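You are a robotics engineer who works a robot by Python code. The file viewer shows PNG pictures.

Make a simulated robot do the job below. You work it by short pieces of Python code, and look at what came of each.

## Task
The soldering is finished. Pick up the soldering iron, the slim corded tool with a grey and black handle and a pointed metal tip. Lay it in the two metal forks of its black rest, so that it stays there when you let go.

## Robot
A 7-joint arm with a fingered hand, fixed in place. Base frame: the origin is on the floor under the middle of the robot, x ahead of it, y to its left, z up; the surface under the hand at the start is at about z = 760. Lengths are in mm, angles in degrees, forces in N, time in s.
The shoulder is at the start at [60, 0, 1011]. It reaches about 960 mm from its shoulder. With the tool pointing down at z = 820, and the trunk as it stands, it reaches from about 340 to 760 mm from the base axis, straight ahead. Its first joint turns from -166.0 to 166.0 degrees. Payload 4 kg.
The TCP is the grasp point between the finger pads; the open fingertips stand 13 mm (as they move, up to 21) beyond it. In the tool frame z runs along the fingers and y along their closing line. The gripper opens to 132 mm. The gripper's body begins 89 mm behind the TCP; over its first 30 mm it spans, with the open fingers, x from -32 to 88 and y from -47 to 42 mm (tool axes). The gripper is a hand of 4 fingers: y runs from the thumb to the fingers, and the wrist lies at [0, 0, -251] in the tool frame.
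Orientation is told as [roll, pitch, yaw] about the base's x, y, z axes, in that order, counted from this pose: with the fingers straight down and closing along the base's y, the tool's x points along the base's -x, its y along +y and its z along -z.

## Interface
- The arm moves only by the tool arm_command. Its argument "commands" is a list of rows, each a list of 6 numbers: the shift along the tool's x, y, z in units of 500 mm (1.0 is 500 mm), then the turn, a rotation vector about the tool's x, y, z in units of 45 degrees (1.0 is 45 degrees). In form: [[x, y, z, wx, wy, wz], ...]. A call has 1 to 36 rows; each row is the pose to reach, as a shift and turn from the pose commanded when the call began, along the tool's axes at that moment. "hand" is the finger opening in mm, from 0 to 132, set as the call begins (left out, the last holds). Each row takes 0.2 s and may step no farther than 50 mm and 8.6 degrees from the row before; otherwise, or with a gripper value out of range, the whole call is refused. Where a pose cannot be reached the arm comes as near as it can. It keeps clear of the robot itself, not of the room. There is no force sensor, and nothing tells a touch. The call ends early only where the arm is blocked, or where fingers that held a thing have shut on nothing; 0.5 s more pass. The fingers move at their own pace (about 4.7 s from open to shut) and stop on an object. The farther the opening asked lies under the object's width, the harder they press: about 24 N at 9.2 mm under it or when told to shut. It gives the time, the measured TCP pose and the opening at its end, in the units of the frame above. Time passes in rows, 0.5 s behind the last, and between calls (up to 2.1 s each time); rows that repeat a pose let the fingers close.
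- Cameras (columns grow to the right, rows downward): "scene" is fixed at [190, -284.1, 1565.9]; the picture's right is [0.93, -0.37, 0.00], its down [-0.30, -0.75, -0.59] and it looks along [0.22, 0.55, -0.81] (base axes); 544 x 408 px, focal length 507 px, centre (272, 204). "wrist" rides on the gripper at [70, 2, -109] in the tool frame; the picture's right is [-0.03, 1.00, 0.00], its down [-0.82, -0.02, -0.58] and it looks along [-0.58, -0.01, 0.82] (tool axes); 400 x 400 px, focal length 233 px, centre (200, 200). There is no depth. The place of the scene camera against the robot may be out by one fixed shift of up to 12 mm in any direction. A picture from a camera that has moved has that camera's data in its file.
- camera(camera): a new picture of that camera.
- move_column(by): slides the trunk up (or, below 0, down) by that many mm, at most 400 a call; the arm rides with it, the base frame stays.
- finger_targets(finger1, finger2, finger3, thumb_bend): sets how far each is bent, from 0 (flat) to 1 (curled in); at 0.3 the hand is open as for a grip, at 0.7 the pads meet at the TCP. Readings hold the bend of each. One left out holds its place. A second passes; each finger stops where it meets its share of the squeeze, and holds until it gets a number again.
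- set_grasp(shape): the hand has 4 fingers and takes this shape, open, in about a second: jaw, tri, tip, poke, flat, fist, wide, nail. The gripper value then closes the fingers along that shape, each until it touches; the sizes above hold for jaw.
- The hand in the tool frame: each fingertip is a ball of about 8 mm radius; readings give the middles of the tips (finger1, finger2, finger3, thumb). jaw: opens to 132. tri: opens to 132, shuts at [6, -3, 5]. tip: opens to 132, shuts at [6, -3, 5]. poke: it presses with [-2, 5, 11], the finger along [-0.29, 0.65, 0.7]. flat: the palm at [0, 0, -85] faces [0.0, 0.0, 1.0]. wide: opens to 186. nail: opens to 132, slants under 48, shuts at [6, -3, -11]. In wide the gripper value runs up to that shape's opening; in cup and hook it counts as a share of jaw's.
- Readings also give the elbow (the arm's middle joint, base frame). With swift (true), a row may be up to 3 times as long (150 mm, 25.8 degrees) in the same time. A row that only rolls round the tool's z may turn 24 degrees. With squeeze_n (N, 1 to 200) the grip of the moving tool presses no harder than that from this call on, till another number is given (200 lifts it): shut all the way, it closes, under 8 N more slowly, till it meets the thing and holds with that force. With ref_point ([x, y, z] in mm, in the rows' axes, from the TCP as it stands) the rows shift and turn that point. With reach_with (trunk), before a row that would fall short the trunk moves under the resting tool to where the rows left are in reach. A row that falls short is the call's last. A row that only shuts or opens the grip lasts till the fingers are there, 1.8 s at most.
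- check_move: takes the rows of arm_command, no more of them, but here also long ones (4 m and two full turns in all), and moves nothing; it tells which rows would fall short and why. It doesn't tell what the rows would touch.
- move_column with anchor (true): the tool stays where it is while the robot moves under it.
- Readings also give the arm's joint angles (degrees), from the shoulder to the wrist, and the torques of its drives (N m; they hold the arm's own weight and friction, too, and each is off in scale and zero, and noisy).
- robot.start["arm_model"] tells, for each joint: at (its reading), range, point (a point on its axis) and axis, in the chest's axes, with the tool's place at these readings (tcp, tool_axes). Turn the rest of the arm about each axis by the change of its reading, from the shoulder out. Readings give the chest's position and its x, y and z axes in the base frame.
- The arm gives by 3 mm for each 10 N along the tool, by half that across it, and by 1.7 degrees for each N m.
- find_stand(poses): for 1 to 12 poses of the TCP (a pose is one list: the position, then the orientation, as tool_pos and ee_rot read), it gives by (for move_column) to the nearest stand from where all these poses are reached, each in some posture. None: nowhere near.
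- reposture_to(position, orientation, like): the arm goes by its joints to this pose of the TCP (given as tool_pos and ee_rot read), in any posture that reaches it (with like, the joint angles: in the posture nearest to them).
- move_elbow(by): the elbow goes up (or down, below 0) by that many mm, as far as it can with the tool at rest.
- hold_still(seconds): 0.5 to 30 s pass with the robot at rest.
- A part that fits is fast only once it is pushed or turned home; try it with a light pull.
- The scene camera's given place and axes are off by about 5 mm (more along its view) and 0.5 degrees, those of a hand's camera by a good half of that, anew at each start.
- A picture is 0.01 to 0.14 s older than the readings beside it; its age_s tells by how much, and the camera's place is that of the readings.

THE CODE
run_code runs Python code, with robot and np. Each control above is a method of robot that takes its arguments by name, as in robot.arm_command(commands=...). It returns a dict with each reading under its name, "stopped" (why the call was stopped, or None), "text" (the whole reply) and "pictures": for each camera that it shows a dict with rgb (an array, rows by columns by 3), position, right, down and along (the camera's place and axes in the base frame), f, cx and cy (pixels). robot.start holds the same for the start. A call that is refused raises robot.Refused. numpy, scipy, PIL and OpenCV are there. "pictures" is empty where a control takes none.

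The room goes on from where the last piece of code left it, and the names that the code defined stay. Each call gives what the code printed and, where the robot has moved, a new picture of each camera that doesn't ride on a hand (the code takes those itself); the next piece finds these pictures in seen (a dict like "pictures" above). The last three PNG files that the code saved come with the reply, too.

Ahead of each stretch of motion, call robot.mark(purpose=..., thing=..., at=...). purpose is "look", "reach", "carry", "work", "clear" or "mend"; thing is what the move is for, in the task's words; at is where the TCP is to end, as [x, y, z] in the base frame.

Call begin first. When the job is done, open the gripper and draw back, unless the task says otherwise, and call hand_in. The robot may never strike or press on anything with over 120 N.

Request:
begin()

```text
The code runs in /workdir/runs/start0.
time: 0.0
tool_pos: [448.2, 342.9, 1020.9]
ee_rot: [-0.1, -0.1, 0.1]
opening: 131.8
shape: jaw
bend: [0.3, 0.3, 0.3, 0.3]
fingertips: [[17.5, 74.4, 4.9], [-18.2, 74.0, 5.6], [-18.2, -73.9, 4.6], [17.4, -74.1, 5.0]]
joint angles: [-28.1, 25.9, 19.4, 81.6, -8.7, 74.0, -41.9]
joint torques: [-1.65, -17.93, 1.16, -5.85, 0.1, -0.01, -0.19]
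elbow: [226.2, 100.5, 1327.1]
trunk travel left (down, up): [-456.0, 134.0]
chest position: [-0.4, -0.1, 1011.2]
chest axes: [[1.0, -0.0002, -0.0002], [0.0002, 1.0, -0.0001], [0.0002, 0.0001, 1.0]]
at 0 s; pictures: scene
```

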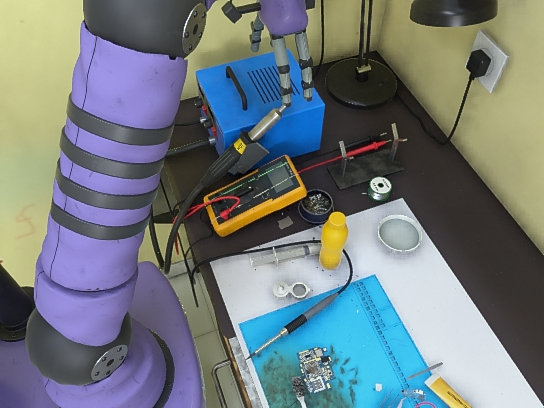

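```python
from PIL import Image
import json
print({k:v for k,v in robot.start.items() if k not in ('pictures',)})
s=robot.camera(camera='scene'); w=robot.camera(camera='wrist')
S0=s['pictures']['scene']; W0=w['pictures']['wrist']
for p in (S0,W0): print({k:v for k,v in p.items() if k!='rgb'})
Image.fromarray(S0['rgb']).resize((1632,1224),Image.LANCZOS).save('s.png')
Image.fromarray(W0['rgb']).resize((1200,1200),Image.LANCZOS).save('w.png')
```

```text
{'stopped': None, 'text': 'time: 0.0\ntool_pos: [448.2, 342.9, 1020.9]\nee_rot: [-0.1, -0.1, 0.1]\nopening: 131.8\nshape: jaw\nbend: [0.3, 0.3, 0.3, 0.3]\nfingertips: [[17.5, 74.4, 4.9], [-18.2, 74.0, 5.6], [-18.2, -73.9, 4.6], [17.4, -74.1, 5.0]]\njoint angles: [-28.1, 25.9, 19.4, 81.6, -8.7, 74.0, -41.9]\njoint torques: [-1.65, -17.93, 1.16, -5.85, 0.1, -0.01, -0.19]\nelbow: [226.2, 100.5, 1327.1]\ntrunk travel left (down, up): [-456.0, 134.0]\nchest position: [-0.4, -0.1, 1011.2]\nchest axes: [[1.0, -0.0002, -0.0002], [0.0002, 1.0, -0.0001], [0.0002, 0.0001, 1.0]]', 'time': 0.0, 'tool_pos': [448.2, 342.9, 1020.9], 'ee_rot': [-0.1, -0.1, 0.1], 'opening': 131.8, 'shape': 'jaw', 'bend': [0.3, 0.3, 0.3, 0.3], 'fingertips': [[17.5, 74.4, 4.9], [-18.2, 74.0, 5.6], [-18.2, -73.9, 4.6], [17.4, -74.1, 5.0]], 'joint angles': [-28.1, 25.9, 19.4, 81.6, -8.7, 74.0, -41.9], 'joint torques': [-1.65, -17.93, 1.16, -5.85, 0.1, -0.01, -0.19], 'elbow': [226.2, 100.5, 1327.1], 'trunk travel left (down, up)': [-456.0, 134.0], 'chest position': [-0.4, -0.1, 1011.2], 'chest axes': [[1.0, -0.0002, -0.0002], [0.0002, 1.0, -0.0001], [0.0002, 0.0001, 1.0]], 'arm_model': {'at': [-28.12, 25.93, 19.4, 81.56, -8.68, 73.98, -41.9], 'range': [[-164.0, 164.0], [-84.0, 118.0], [-147.0, 147.0], [2.0, 147.0], [-164.0, 164.0], [-115.0, 115.0], [-172.0, 172.0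]], 'point': [[59.9, -0.1, -165.4], [59.8, -0.1, 0.2], [102.6, 22.7, 100.0], [224.5, 102.0, 317.2], [303.4, 181.5, 323.7], [447.6, 342.3, 261.7], [447.6, 342.3, 191.7]], 'axis': [[0.0002, 0.0001, -1.0], [-0.4714, 0.8819, 0.0], [0.3855, 0.206, 0.8994], [-0.708, 0.6911, 0.1451], [0.6419, 0.7155, -0.2757], [-0.7444, 0.6678, 0.0001], [0.0001, 0.0002, -1.0]], 'slides': [False, False, False, False, False, False, False], 'tcp': [447.6, 342.3, 10.4], 'tool_axes': [[-1.0, 0.0, -0.0001], [0.0, 1.0, 0.0002], [0.0001, 0.0002, -1.0]]}}
{'position': array([ 190. , -284.1, 1565.9]), 'right': array([ 0.9286, -0.3711,  0.    ]), 'down': array([-0.2992, -0.7487, -0.5915]), 'along': array([ 0.2195,  0.5493, -0.8063]), 'f': 506.8, 'cx': 272.0, 'cy': 204.0, 'age_s': 0.092}
{'position': array([ 377.3,  344.7, 1129.5]), 'right': array([ 2.710e-02,  9.997e-01, -1.000e-04]), 'down': array([ 0.8165, -0.0222,  0.5769]), 'along': array([ 0.5766, -0.0158, -0.8169]), 'f': 232.6, 'cx': 200.0, 'cy': 200.0, 'age_s': 0.036}
at 0 s; pictures: s.png, w.png
```

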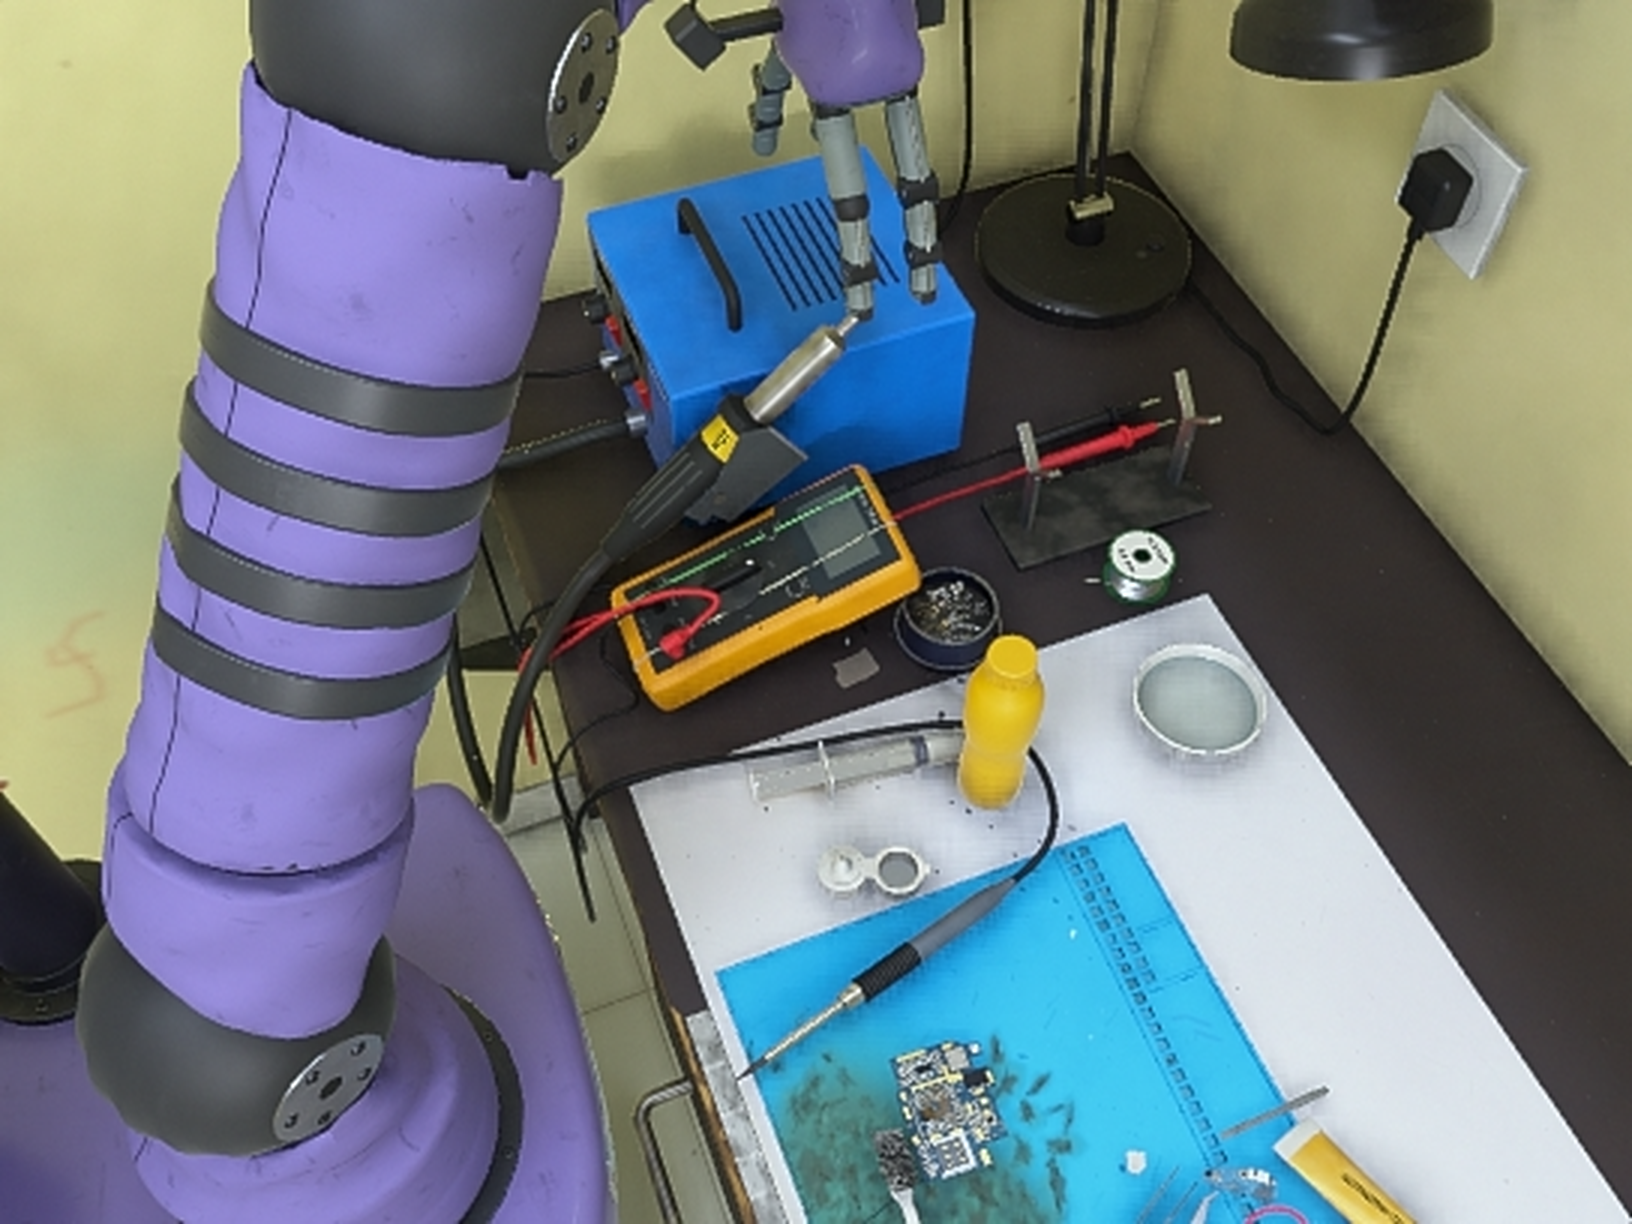

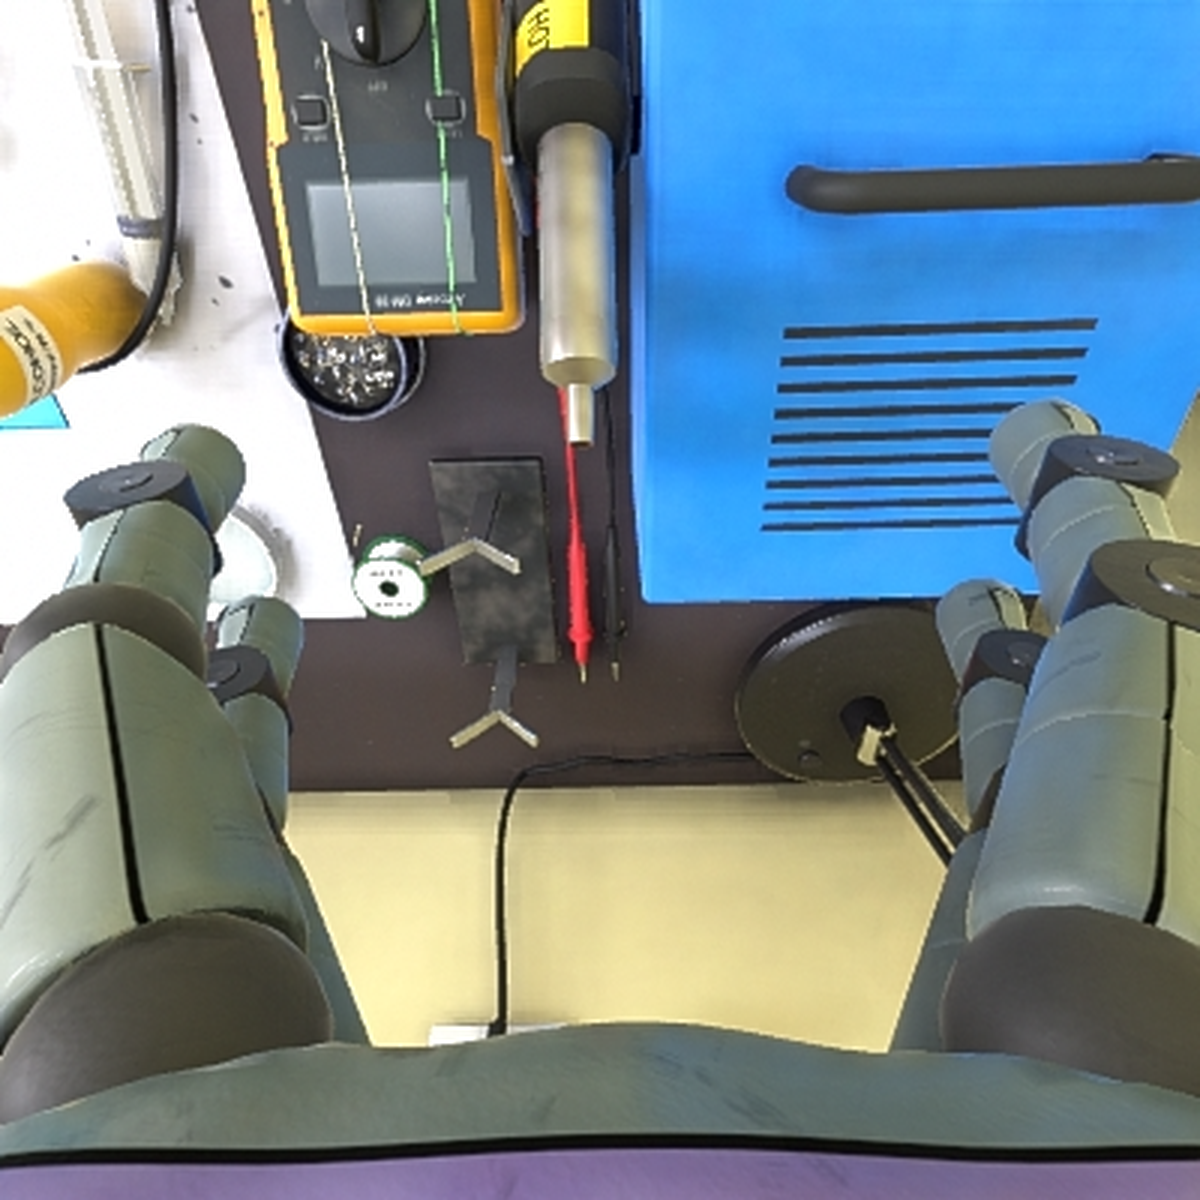

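```python
from PIL import ImageDraw
def crop(p,box,sc,name,step=10):
    rgb=p['rgb'] if isinstance(p,dict) else p
    im=Image.fromarray(rgb.astype(np.uint8)).crop(box).resize(((box[2]-box[0])*sc,(box[3]-box[1])*sc),Image.BICUBIC)
    d=ImageDraw.Draw(im)
    for x in range((box[0]//step+1)*step,box[2],step):
        d.line([((x-box[0])*sc,0),((x-box[0])*sc,8)],fill=(255,0,0)); d.text(((x-box[0])*sc+2,8),str(x),fill=(255,60,60))
    for y in range((box[1]//step+1)*step,box[3],step):
        d.line([(0,(y-box[1])*sc),(8,(y-box[1])*sc)],fill=(255,0,0)); d.text((10,(y-box[1])*sc-5),str(y),fill=(255,60,60))
    im.save(name); return im
def avg(cam,n=8):
    ps=[robot.camera(camera=cam)['pictures'][cam] for i in range(n)]
    p=dict(ps[-1]); p['rgb']=np.mean([q['rgb'].astype(float) for q in ps],0).round().astype(np.uint8); return p
S0=avg('scene'); W0=avg('wrist')
def ray(p,u,v):
    d=np.array(p['along'])+np.array(p['right'])*(u-p['cx'])/p['f']+np.array(p['down'])*(v-p['cy'])/p['f']
    return np.array(p['position'],float),d/np.linalg.norm(d)
def onz(p,u,v,z):
    o,d=ray(p,u,v); return o+d*(z-o[2])/d[2]
def proj(p,X):
    r=np.array(X,float)-p['position']; z=r@p['along']
    return np.array([p['cx']+p['f']*(r@p['right'])/z,p['cy']+p['f']*(r@p['down'])/z]).T
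def tri(*obs):
    A=np.zeros((3,3));b=np.zeros(3);rs=[ray(*o) for o in obs]
    for o,d in rs:
        M=np.eye(3)-np.outer(d,d);A+=M;b+=M@o
    X=np.linalg.solve(A,b)
    return X.round(1),[round(float(np.linalg.norm(np.cross(X-o,d))),1) for o,d in rs]
crop(S0,(315,110,425,210),11,'a.png')
crop(W0,(110,140,220,260),10,'b.png')
crop(S0,(230,230,370,370),9,'c.png')
```

```text
at 0 s; pictures: a.png, b.png, c.png
```

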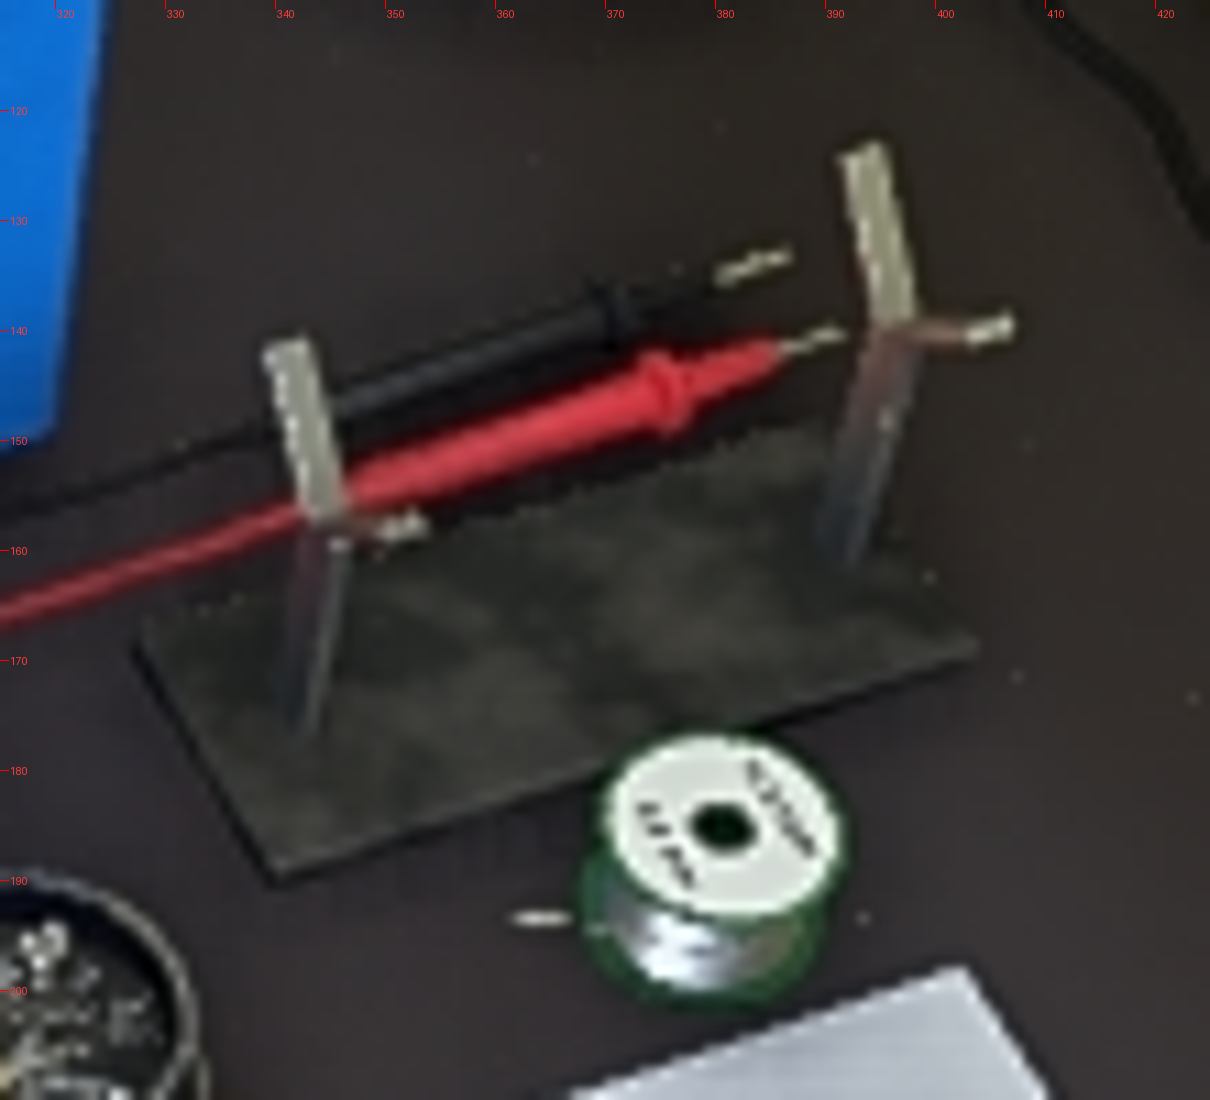

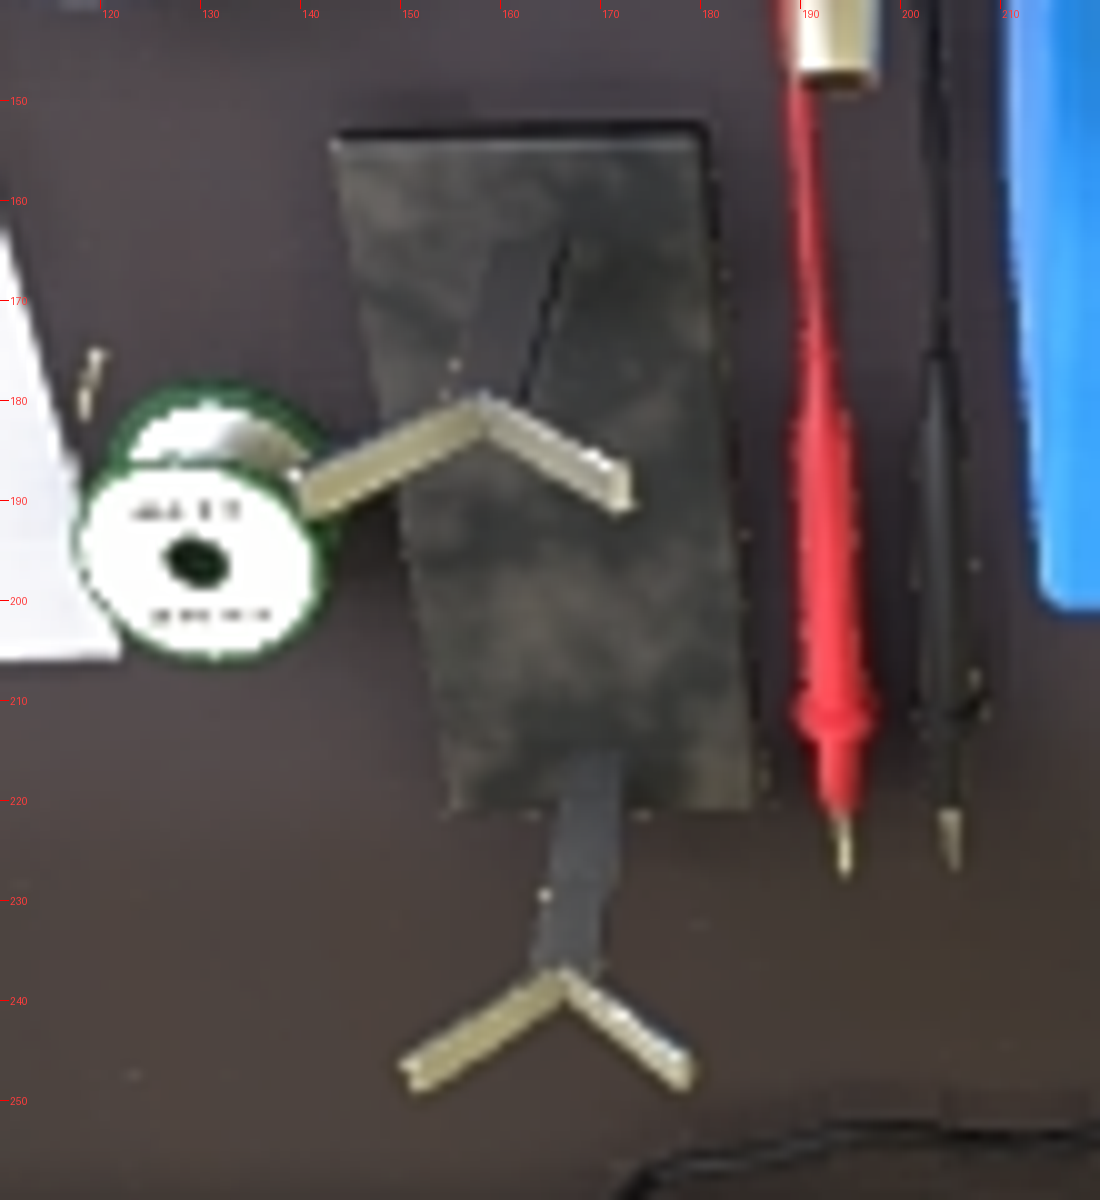

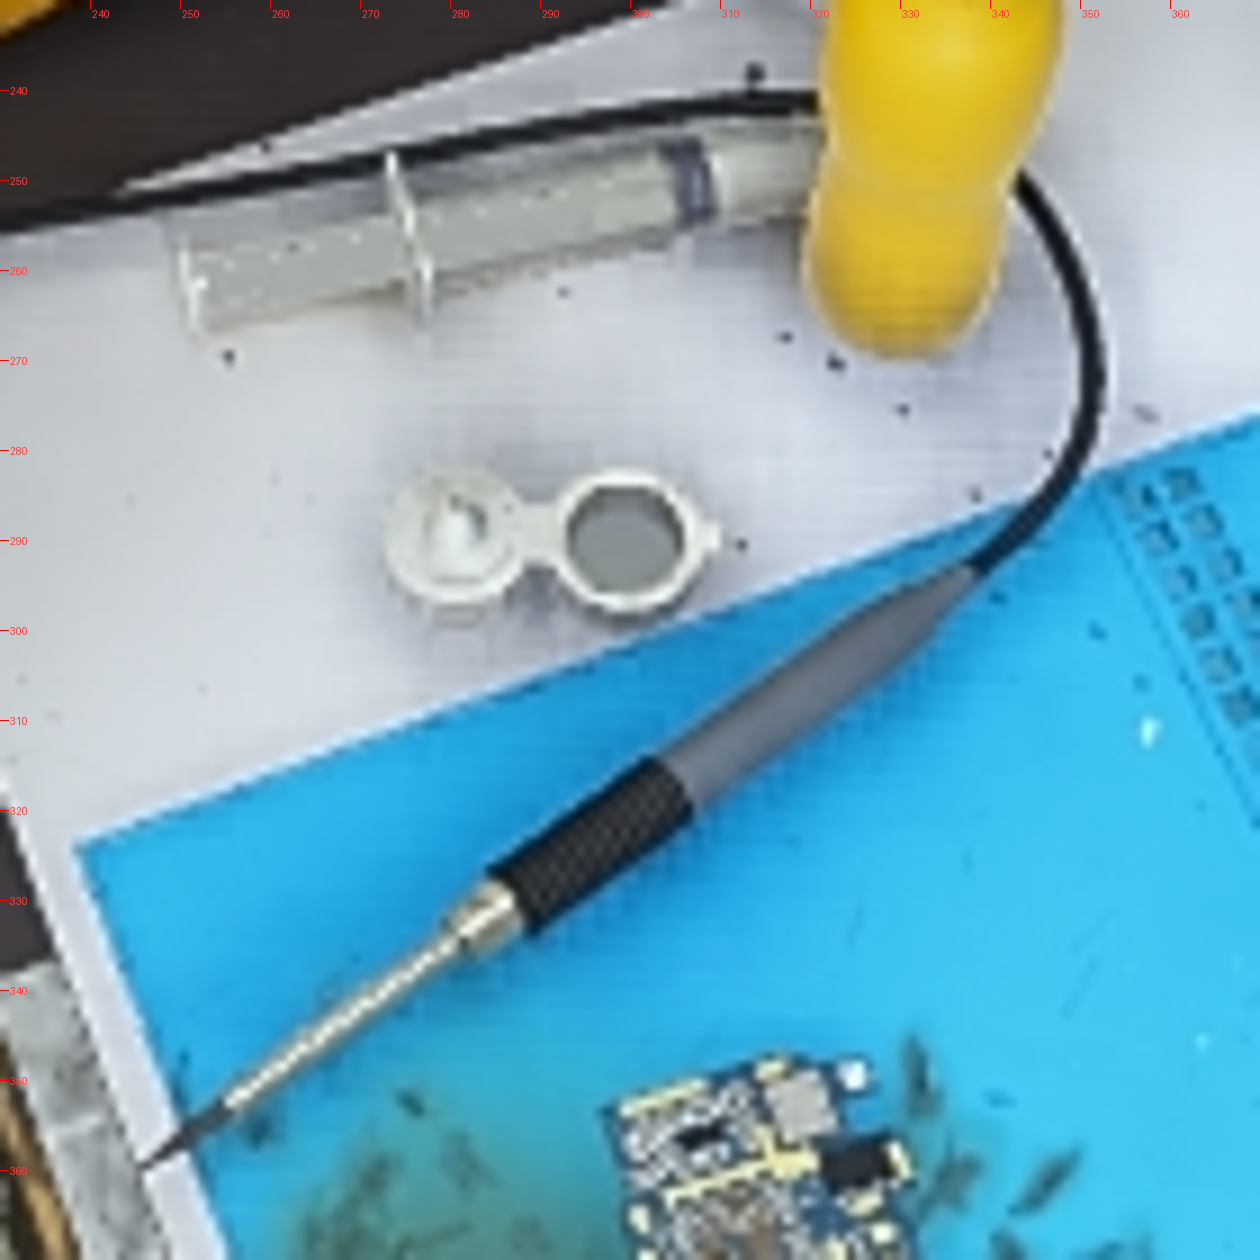

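```python
pts={'nearV':((344.3,157.0),(158.3,182.0)),'farV':((396.2,139.2),(166.3,238.8)),
'near+y':((341,141.5),(172.3,188.7)),'near-y':((351.5,157.7),(140.3,189.5)),
'far+y':((393.3,123.8),(178.6,247.2)),'far-y':((405,139.7),(151,247.5)),
'base near -y':((340.3,189),(143.2,154)),'base near +y':((327.3,167.5),(179.6,153.6)),'base far -y':((404,168.3),(155.2,221)),
'spool':((380.7,185.1),(129.7,196.2)),'paper':((402.5,197.6),(122.2,205.8)),'red tip':((391.5,140.2),(194.5,227.8)),'black tip':((387,133),(205.5,227)),
'mat corner':((374.7,274.5),(23.5,142.7)),'nozzle':((285,106),(193.5,148))}
for k,(a,b) in pts.items(): print(k,tri((S0,*a),(W0,*b)))
for k,a in {'tip':(245.5,360),'collar':(281,334.3),'black0':(286.5,330.3),'black1':(305,317),'grey taper':(328,300),'end':(338.3,293.2)}.items(): print(k,onz(S0,*a,769).round(1))
for a in [(345,287),(350,278),(351.5,270),(349,259),(343,250),(320,241),(300,242.5),(275,247),(245,252),(215,257),(197,265),(192,275)]: print(a,onz(S0,*a,765).round(1))
print('bottle base',onz(S0,330.3,260,762))
crop(S0,(140,100,300,320),6,'a.png',20)
crop(W0,(0,0,130,170),7,'b.png')
crop(S0,(290,190,380,300),11,'c.png')
```

```text
nearV (array([563. , 275.4, 821. ]), [3.1, 3.1])
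farV (array([679.1, 275.6, 825.7]), [2.2, 2.2])
near+y (array([564.6, 298.9, 840.1]), [3.8, 3.8])
near-y (array([563.1, 252. , 842.6]), [3.8, 3.8])
far+y (array([681.8, 299.4, 844.9]), [2.6, 2.6])
far-y (array([679.4, 251.4, 847. ]), [2.8, 2.8])
base near -y (array([543.1, 244. , 765. ]), [5.3, 5.3])
base near +y (array([544.2, 305.6, 763.7]), [5.0, 5.0])
base far -y (array([691.6, 244. , 763.3]), [4.2, 4.2])
spool (array([614.8, 211.1, 782.9]), [3.9, 3.9])
paper (array([653.1, 182.3, 758.9]), [3.5, 3.5])
red tip (array([710. , 324.5, 763. ]), [2.0, 2.0])
black tip (array([711.9, 348. , 760.7]), [3.1, 3.1])
mat corner (array([516.8,  49.7, 763.1]), [3.6, 3.6])
nozzle (array([460.4, 336.7, 937.3]), [2.9, 2.9])
tip [253.6 -11.4 769. ]
collar [322.3   7.1 769. ]
black0 [333.3  10.1 769. ]
black1 [371.1  20.2 769. ]
grey taper [420.3  33.9 769. ]
end [442.4  38.9 769. ]
(345, 287) [459.8  46.9 765. ]
(350, 278) [476.   59.4 765. ]
(351.5, 270) [485.8  72.8 765. ]
(349, 259) [491.9  94.7 765. ]
(343, 250) [490.3 115.8 765. ]
(320, 241) [459.3 149.1 765. ]
(300, 242.5) [423.4 159.9 765. ]
(275, 247) [376.7 168.1 765. ]
(245, 252) [321.6 178.6 765. ]
(215, 257) [267.3 188.9 765. ]
(197, 265) [232.  185.1 765. ]
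(192, 275) [217.9 169.  765. ]
bottle base [460.4643139  106.83030761 762.        ]
at 0 s; pictures: a.png, b.png, c.png
```

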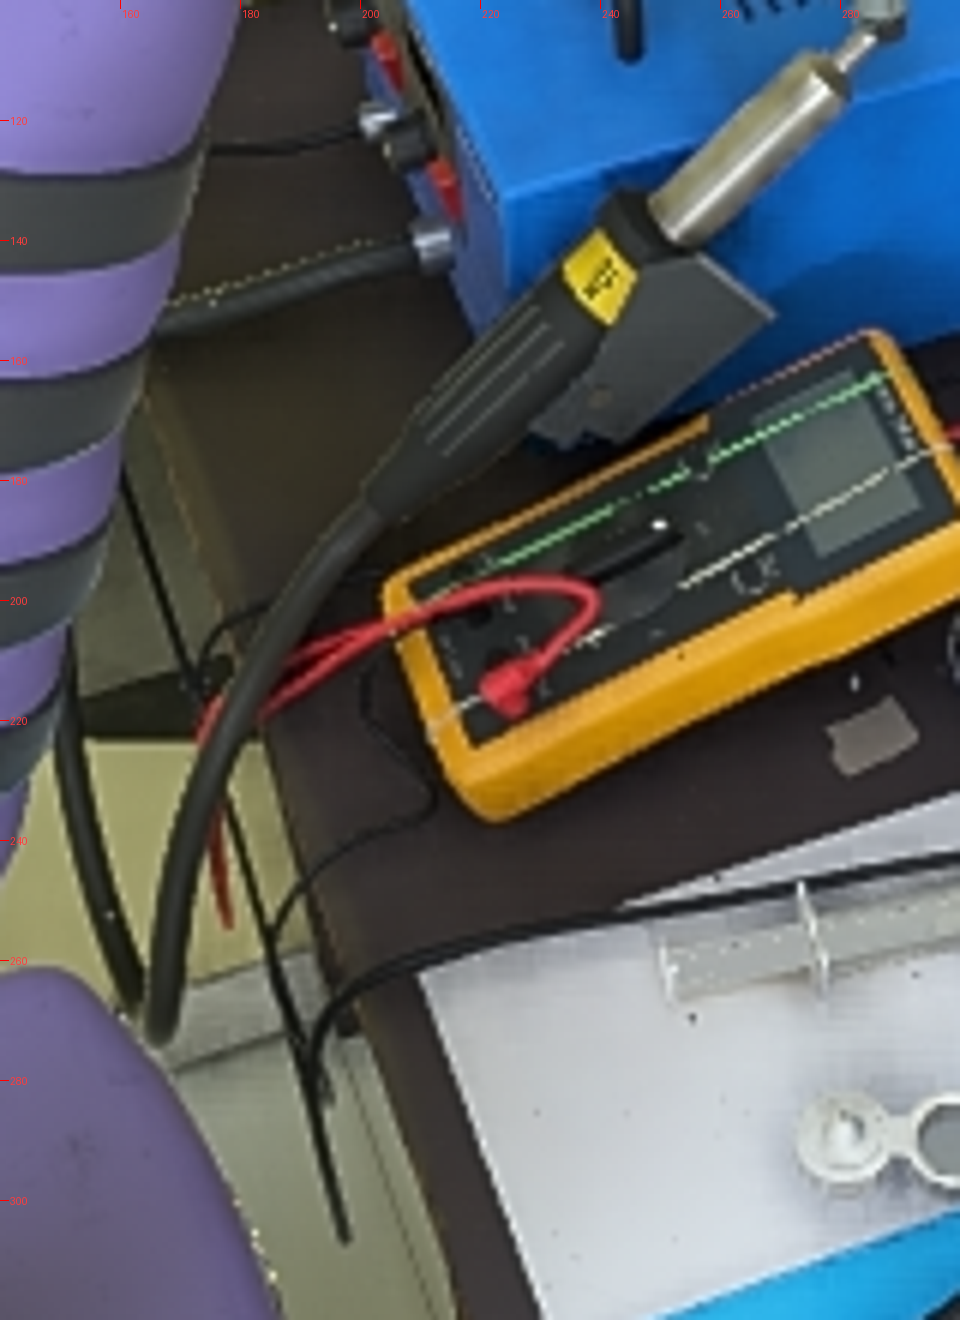

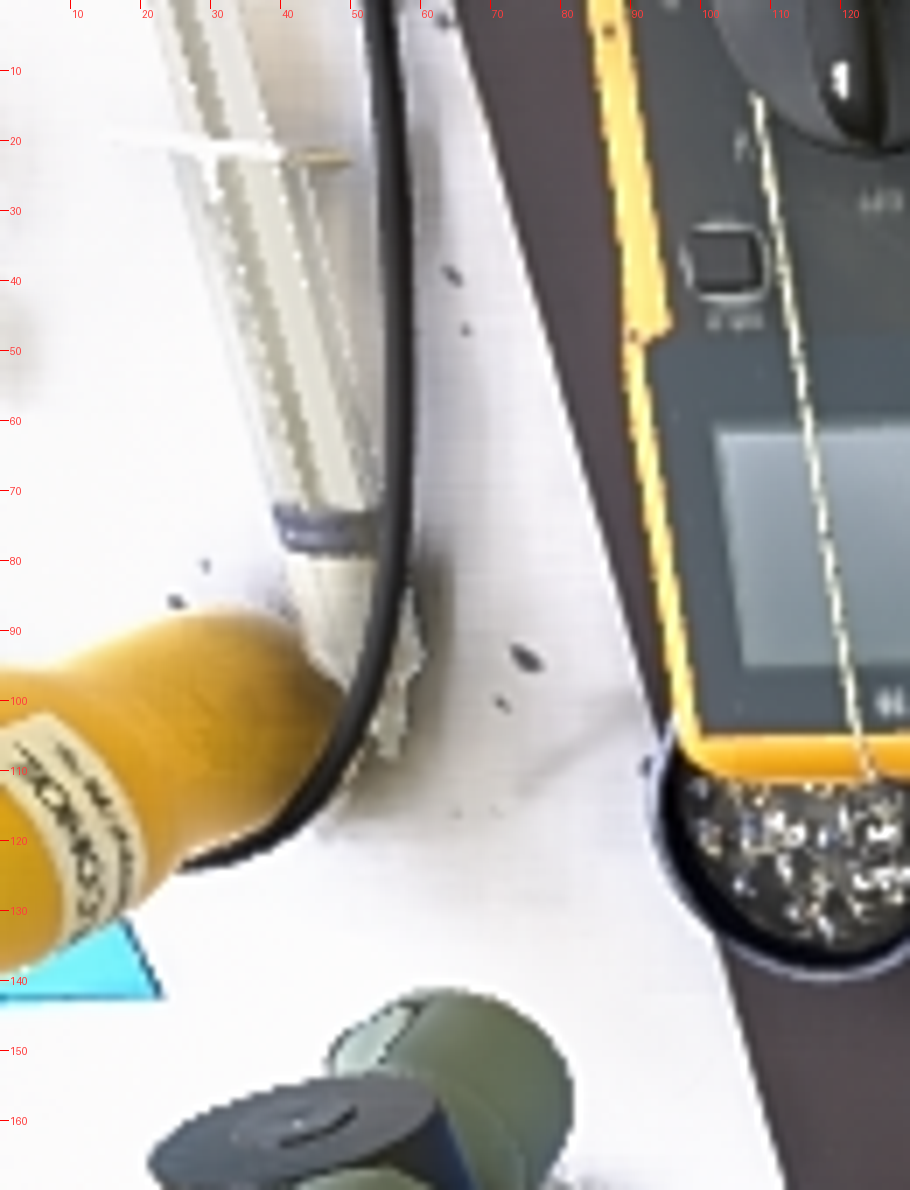

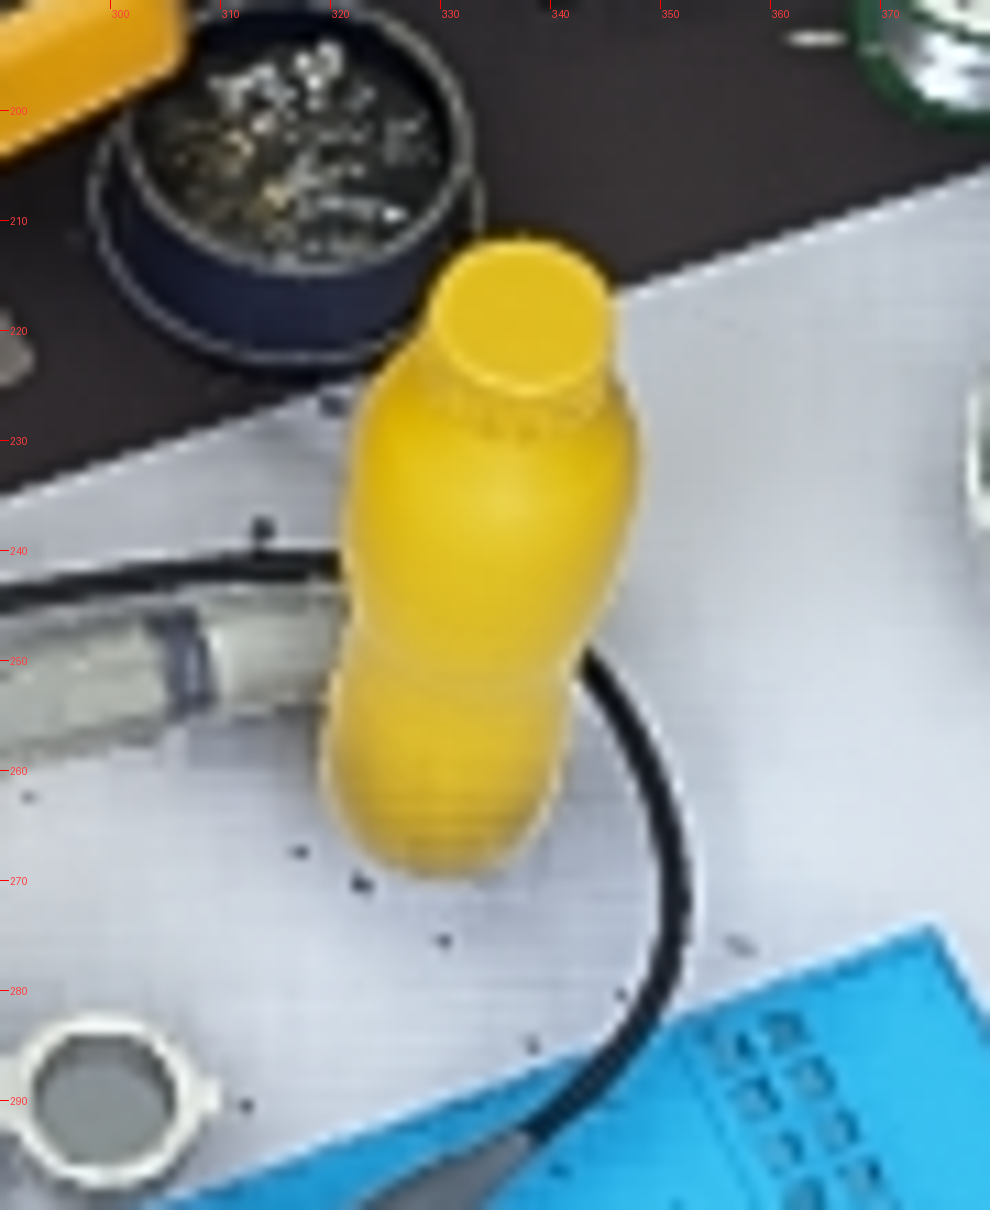

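```python
crop(S0,(310,0,544,150),6,'a.png')
crop(W0,(235,190,345,300),10,'b.png')
for z in (860,870,880,890): print(z,onz(S0,337.3,218.5,z).round(1))
print('wall',onz(W0,120,263.5,760),onz(W0,240,262,760),onz(S0,544,256,760),onz(S0,377,51,760))
for dep in (550,600,650,700,750,800,850):
    o,d=ray(S0,453.5,12); print(dep,(o+d*dep/(d@S0['along'])).round(), 87/507*dep/1.06)
```

```text
860 [473.5 127.5 860. ]
870 [469.5 121.7 870. ]
880 [465.4 115.9 880. ]
890 [461.4 110.1 890. ]
wall [820.10531547 139.77073583 760.        ] [822.44295124 428.39065475 760.        ] [828.76041217 -30.04795268 760.        ] [834.76186897 612.58407579 760.        ]
550 [ 556.  101. 1246.] 89.0365077592944
600 [ 589.  136. 1217.] 97.13073573741207
650 [ 623.  171. 1187.] 105.22496371552974
700 [ 656.  206. 1158.] 113.31919169364741
750 [ 689.  241. 1129.] 121.4134196717651
800 [ 722.  276. 1100.] 129.50764764988276
850 [ 756.  311. 1071.] 137.60187562800044
at 0 s; pictures: a.png, b.png
```

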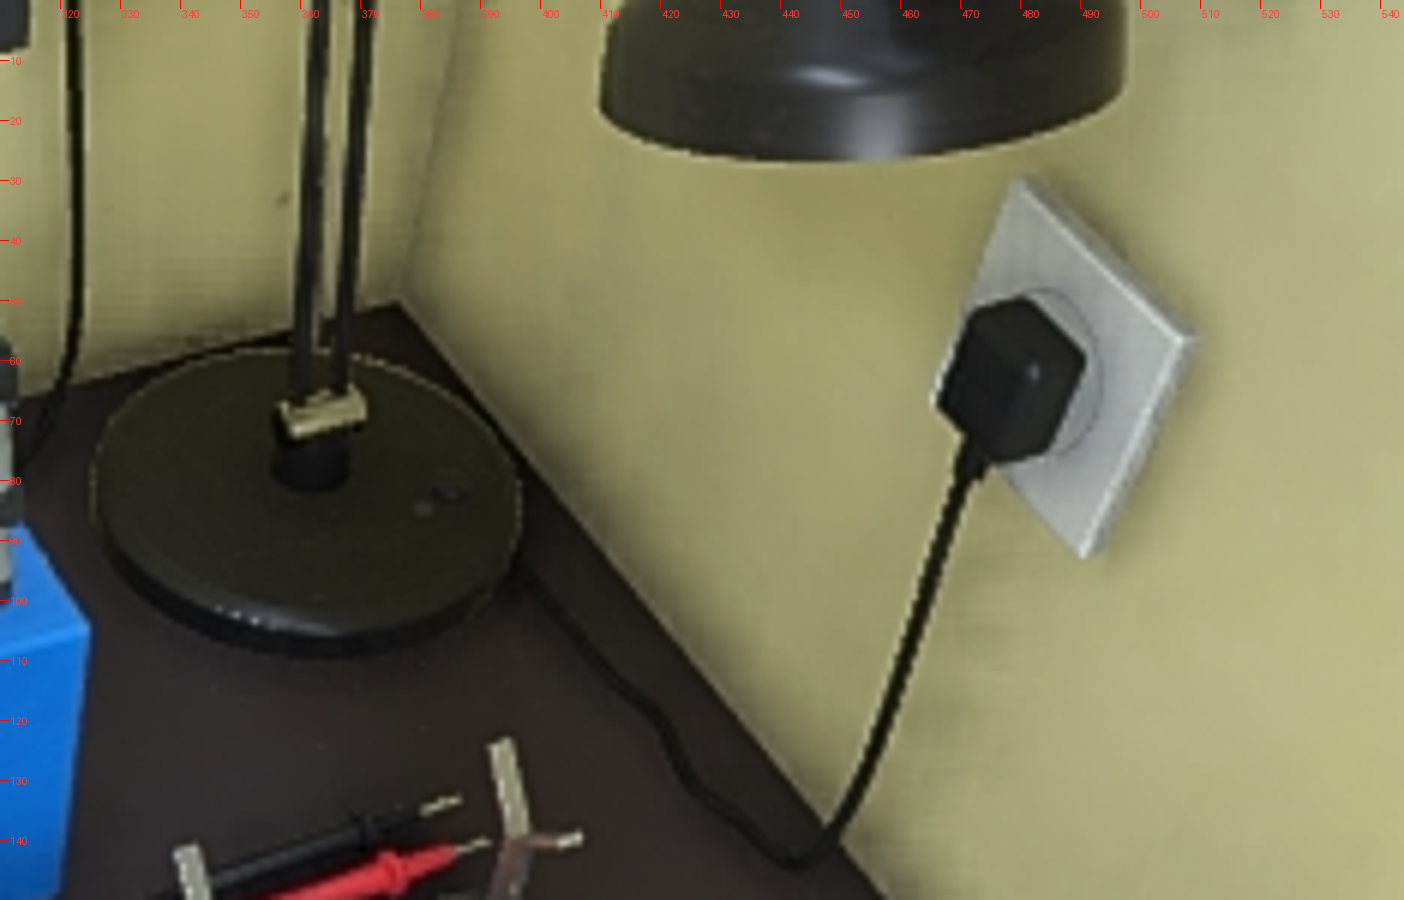

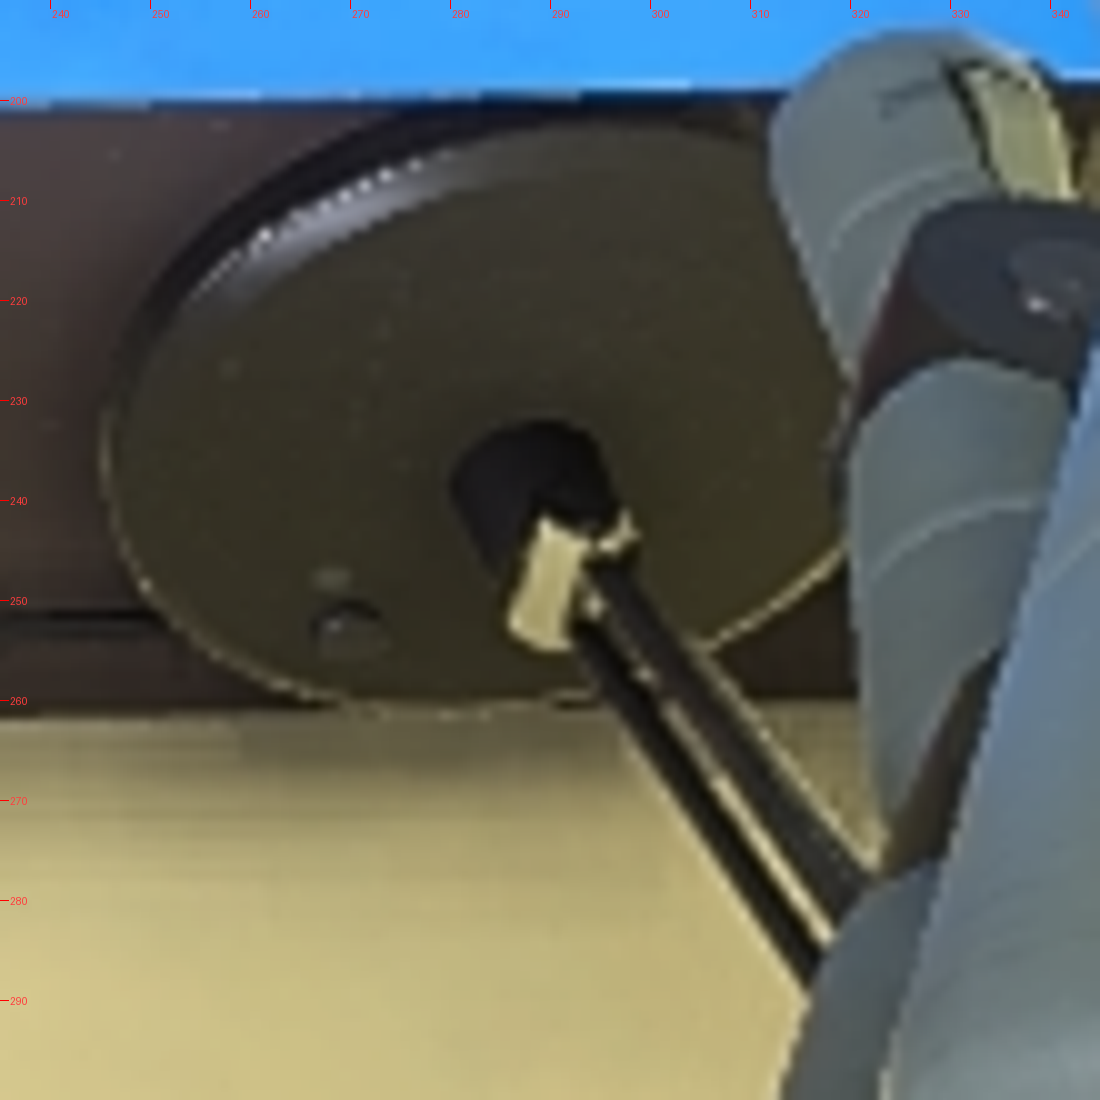

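```python
a=tri((S0,357,70.5),(W0,291.5,242.5));b=tri((S0,370,67.8),(W0,288.5,254));print(a,b)
zz=(a[0][2]+b[0][2])/2
print(onz(S0,357,70.5,zz),onz(S0,370,67.8,zz)); print(onz(W0,289,242,zz),onz(W0,285.7,252,zz))
def plane(p,a,b):
    n=np.cross(ray(p,*a)[1],ray(p,*b)[1]);return n/np.linalg.norm(n)
for sa,sb,wa,wb in [((360.3,64),(363.2,0),(296,248),(320,280)),((367,62),(370.9,0),(294,255),(316.5,287))]:
    d=np.cross(plane(S0,sa,sb),plane(W0,wa,wb)); d/=np.linalg.norm(d)*np.sign(d[2]); print(d)
print('button',tri((S0,384.5,81.5),(W0,269.7,253.5)))
print('station corner',tri((S0,324.5,104.5),(W0,214.5,201)))
print(onz(S0,223,133,890),onz(S0,196,71,890))
```

```text
(array([722.8, 520.1, 798.8]), [2.4, 2.4]) (array([758.7, 521.5, 795.9]), [1.5, 1.5])
[726.46846704 524.37470076 797.35      ] [759.25231373 521.74439721 797.35      ]
[719.53133808 513.72165602 797.35      ] [748.63223446 512.50705223 797.35      ]
[0.0072571  0.21762227 0.97600609]
[0.01184009 0.21075071 0.97746813]
button (array([786.5, 492.6, 769. ]), [1.6, 1.6])
station corner (array([553.6, 359.1, 888.6]), [3.5, 3.5])
[350.35714288 360.62706431 890.        ] [354.82034441 547.89412046 890.        ]
at 0 s; pictures: none, as the robot has not moved
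```

```python
from scipy.spatial.transform import Rotation as Ro
from scipy.interpolate import PchipInterpolator, CubicSpline
R0=np.diag([-1.,1,-1])
def Rof(rpy): return Ro.from_euler('xyz',rpy,degrees=True).as_matrix()@R0
def rpyof(R): return Ro.from_matrix(R@R0).as_euler('xyz',degrees=True)
cmd={'p':np.array([448.,342.7,1021.]),'R':Rof([0,0,0])}
def rows_of(poses):
    return [list(cmd['R'].T@(np.array(p)-cmd['p'])/500)+list(Ro.from_matrix(cmd['R'].T@R).as_rotvec(degrees=True)/45) for p,R in poses]
def steps(poses):
    P=[(cmd['p'],cmd['R'])]+list(poses)
    return max(np.linalg.norm(a[0]-b[0]) for a,b in zip(P,P[1:])),max(np.degrees(Ro.from_matrix(a[1].T@b[1]).magnitude()) for a,b in zip(P,P[1:]))
log=[]
def go(poses,**kw):
    r=robot.arm_command(commands=[[float(x) for x in q] for q in rows_of(poses)],**kw)
    cmd['p'],cmd['R']=np.array(poses[-1][0],float),poses[-1][1]
    log.append(r); print(r['text']); print('stopped',r['stopped'],'cmd',cmd['p'].round(1),rpyof(cmd['R']).round(1)); return r
def ease(n,a=0.25):
    t=np.linspace(0,1,2001); v=np.minimum(1,np.minimum(t,1-t)/a); v=np.sin(v*np.pi/2); s=np.cumsum(v); s=(s-s[0])/(s[-1]-s[0])
    return np.interp(np.arange(1,n+1)/n,t,s)
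def path(keys,n,a=0.25):
    # keys: (s, x,y,z, roll,pitch,yaw)
    K=np.array(keys,float); f=PchipInterpolator(K[:,0],K[:,1:])
    return [(q[:3],Rof(q[3:])) for q in f(ease(n,a))]
P1=path([(0,*cmd['p'],0,0,0),(0.35,425,215,1010,0,0,-58),(0.7,385,80,960,0,0,-116),(1,364,18,875,0,0,-165)],25)
print(steps(P1))
print(robot.check_move(commands=rows_of(P1))['text'])
print(robot.find_stand(poses=[[364,18,875,0,0,-165],[364,18,776,0,0,-165],[608,275,835,30,0,0],[608,275,835,0,0,0]])['text'])
print(Rof([30,0,0])[:,2])
```

```text
(np.float64(22.702132205693182), np.float64(8.119721830010901))
every row is in reach
fingertips at the last pose, as now bent (base frame): [[400.0, -49.0, 870.0], [366.0, -58.0, 870.0], [327.0, 85.0, 870.0], [362.0, 94.0, 870.0]]
by: 0.0
[ 0.         0.5       -0.8660254]
at 0 s; pictures: scene
```

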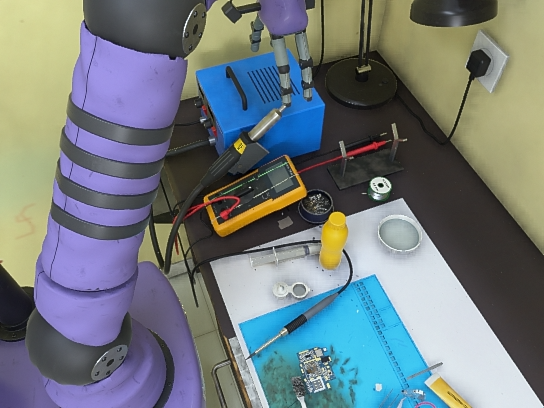

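```python
robot.mark(purpose='reach',thing='soldering iron',at=[364,18,777])
r=go(P1,hand=50)
W1=avg('wrist'); S1=avg('scene')
crop(W1,(0,0,400,400),3,'a.png',20)
crop(S1,(0,0,544,408),3,'b.png',20)
```

```text
time: 5.5
tool_pos: [362.8, 18.3, 874.0]
ee_rot: [0.0, -0.2, -164.9]
opening: 49.3
shape: jaw
bend: [0.55, 0.55, 0.55, 0.55]
fingertips: [[17.8, 33.3, 5.1], [-17.9, 33.0, 5.1], [-18.1, -32.8, 5.4], [18.1, -33.1, 5.3]]
joint angles: [-11.8, 7.1, -9.0, 137.6, 1.9, 35.6, 76.3]
joint torques: [-1.87, -10.84, -0.14, -3.44, -0.02, 0.03, -0.16]
elbow: [142.6, 10.9, 1377.2]
joints allow a turn about the tool's z of: [100.0, -260.0]
trunk travel left (down, up): [-456.0, 134.0]
chest position: [-0.3, -0.1, 1011.2]
chest axes: [[1.0, -0.0002, -0.0003], [0.0002, 1.0, -0.0001], [0.0003, 0.0001, 1.0]]
stopped None cmd [364.  18. 875.] [   0.    0. -165.]
at 5 s; pictures: scene, a.png, b.png
```

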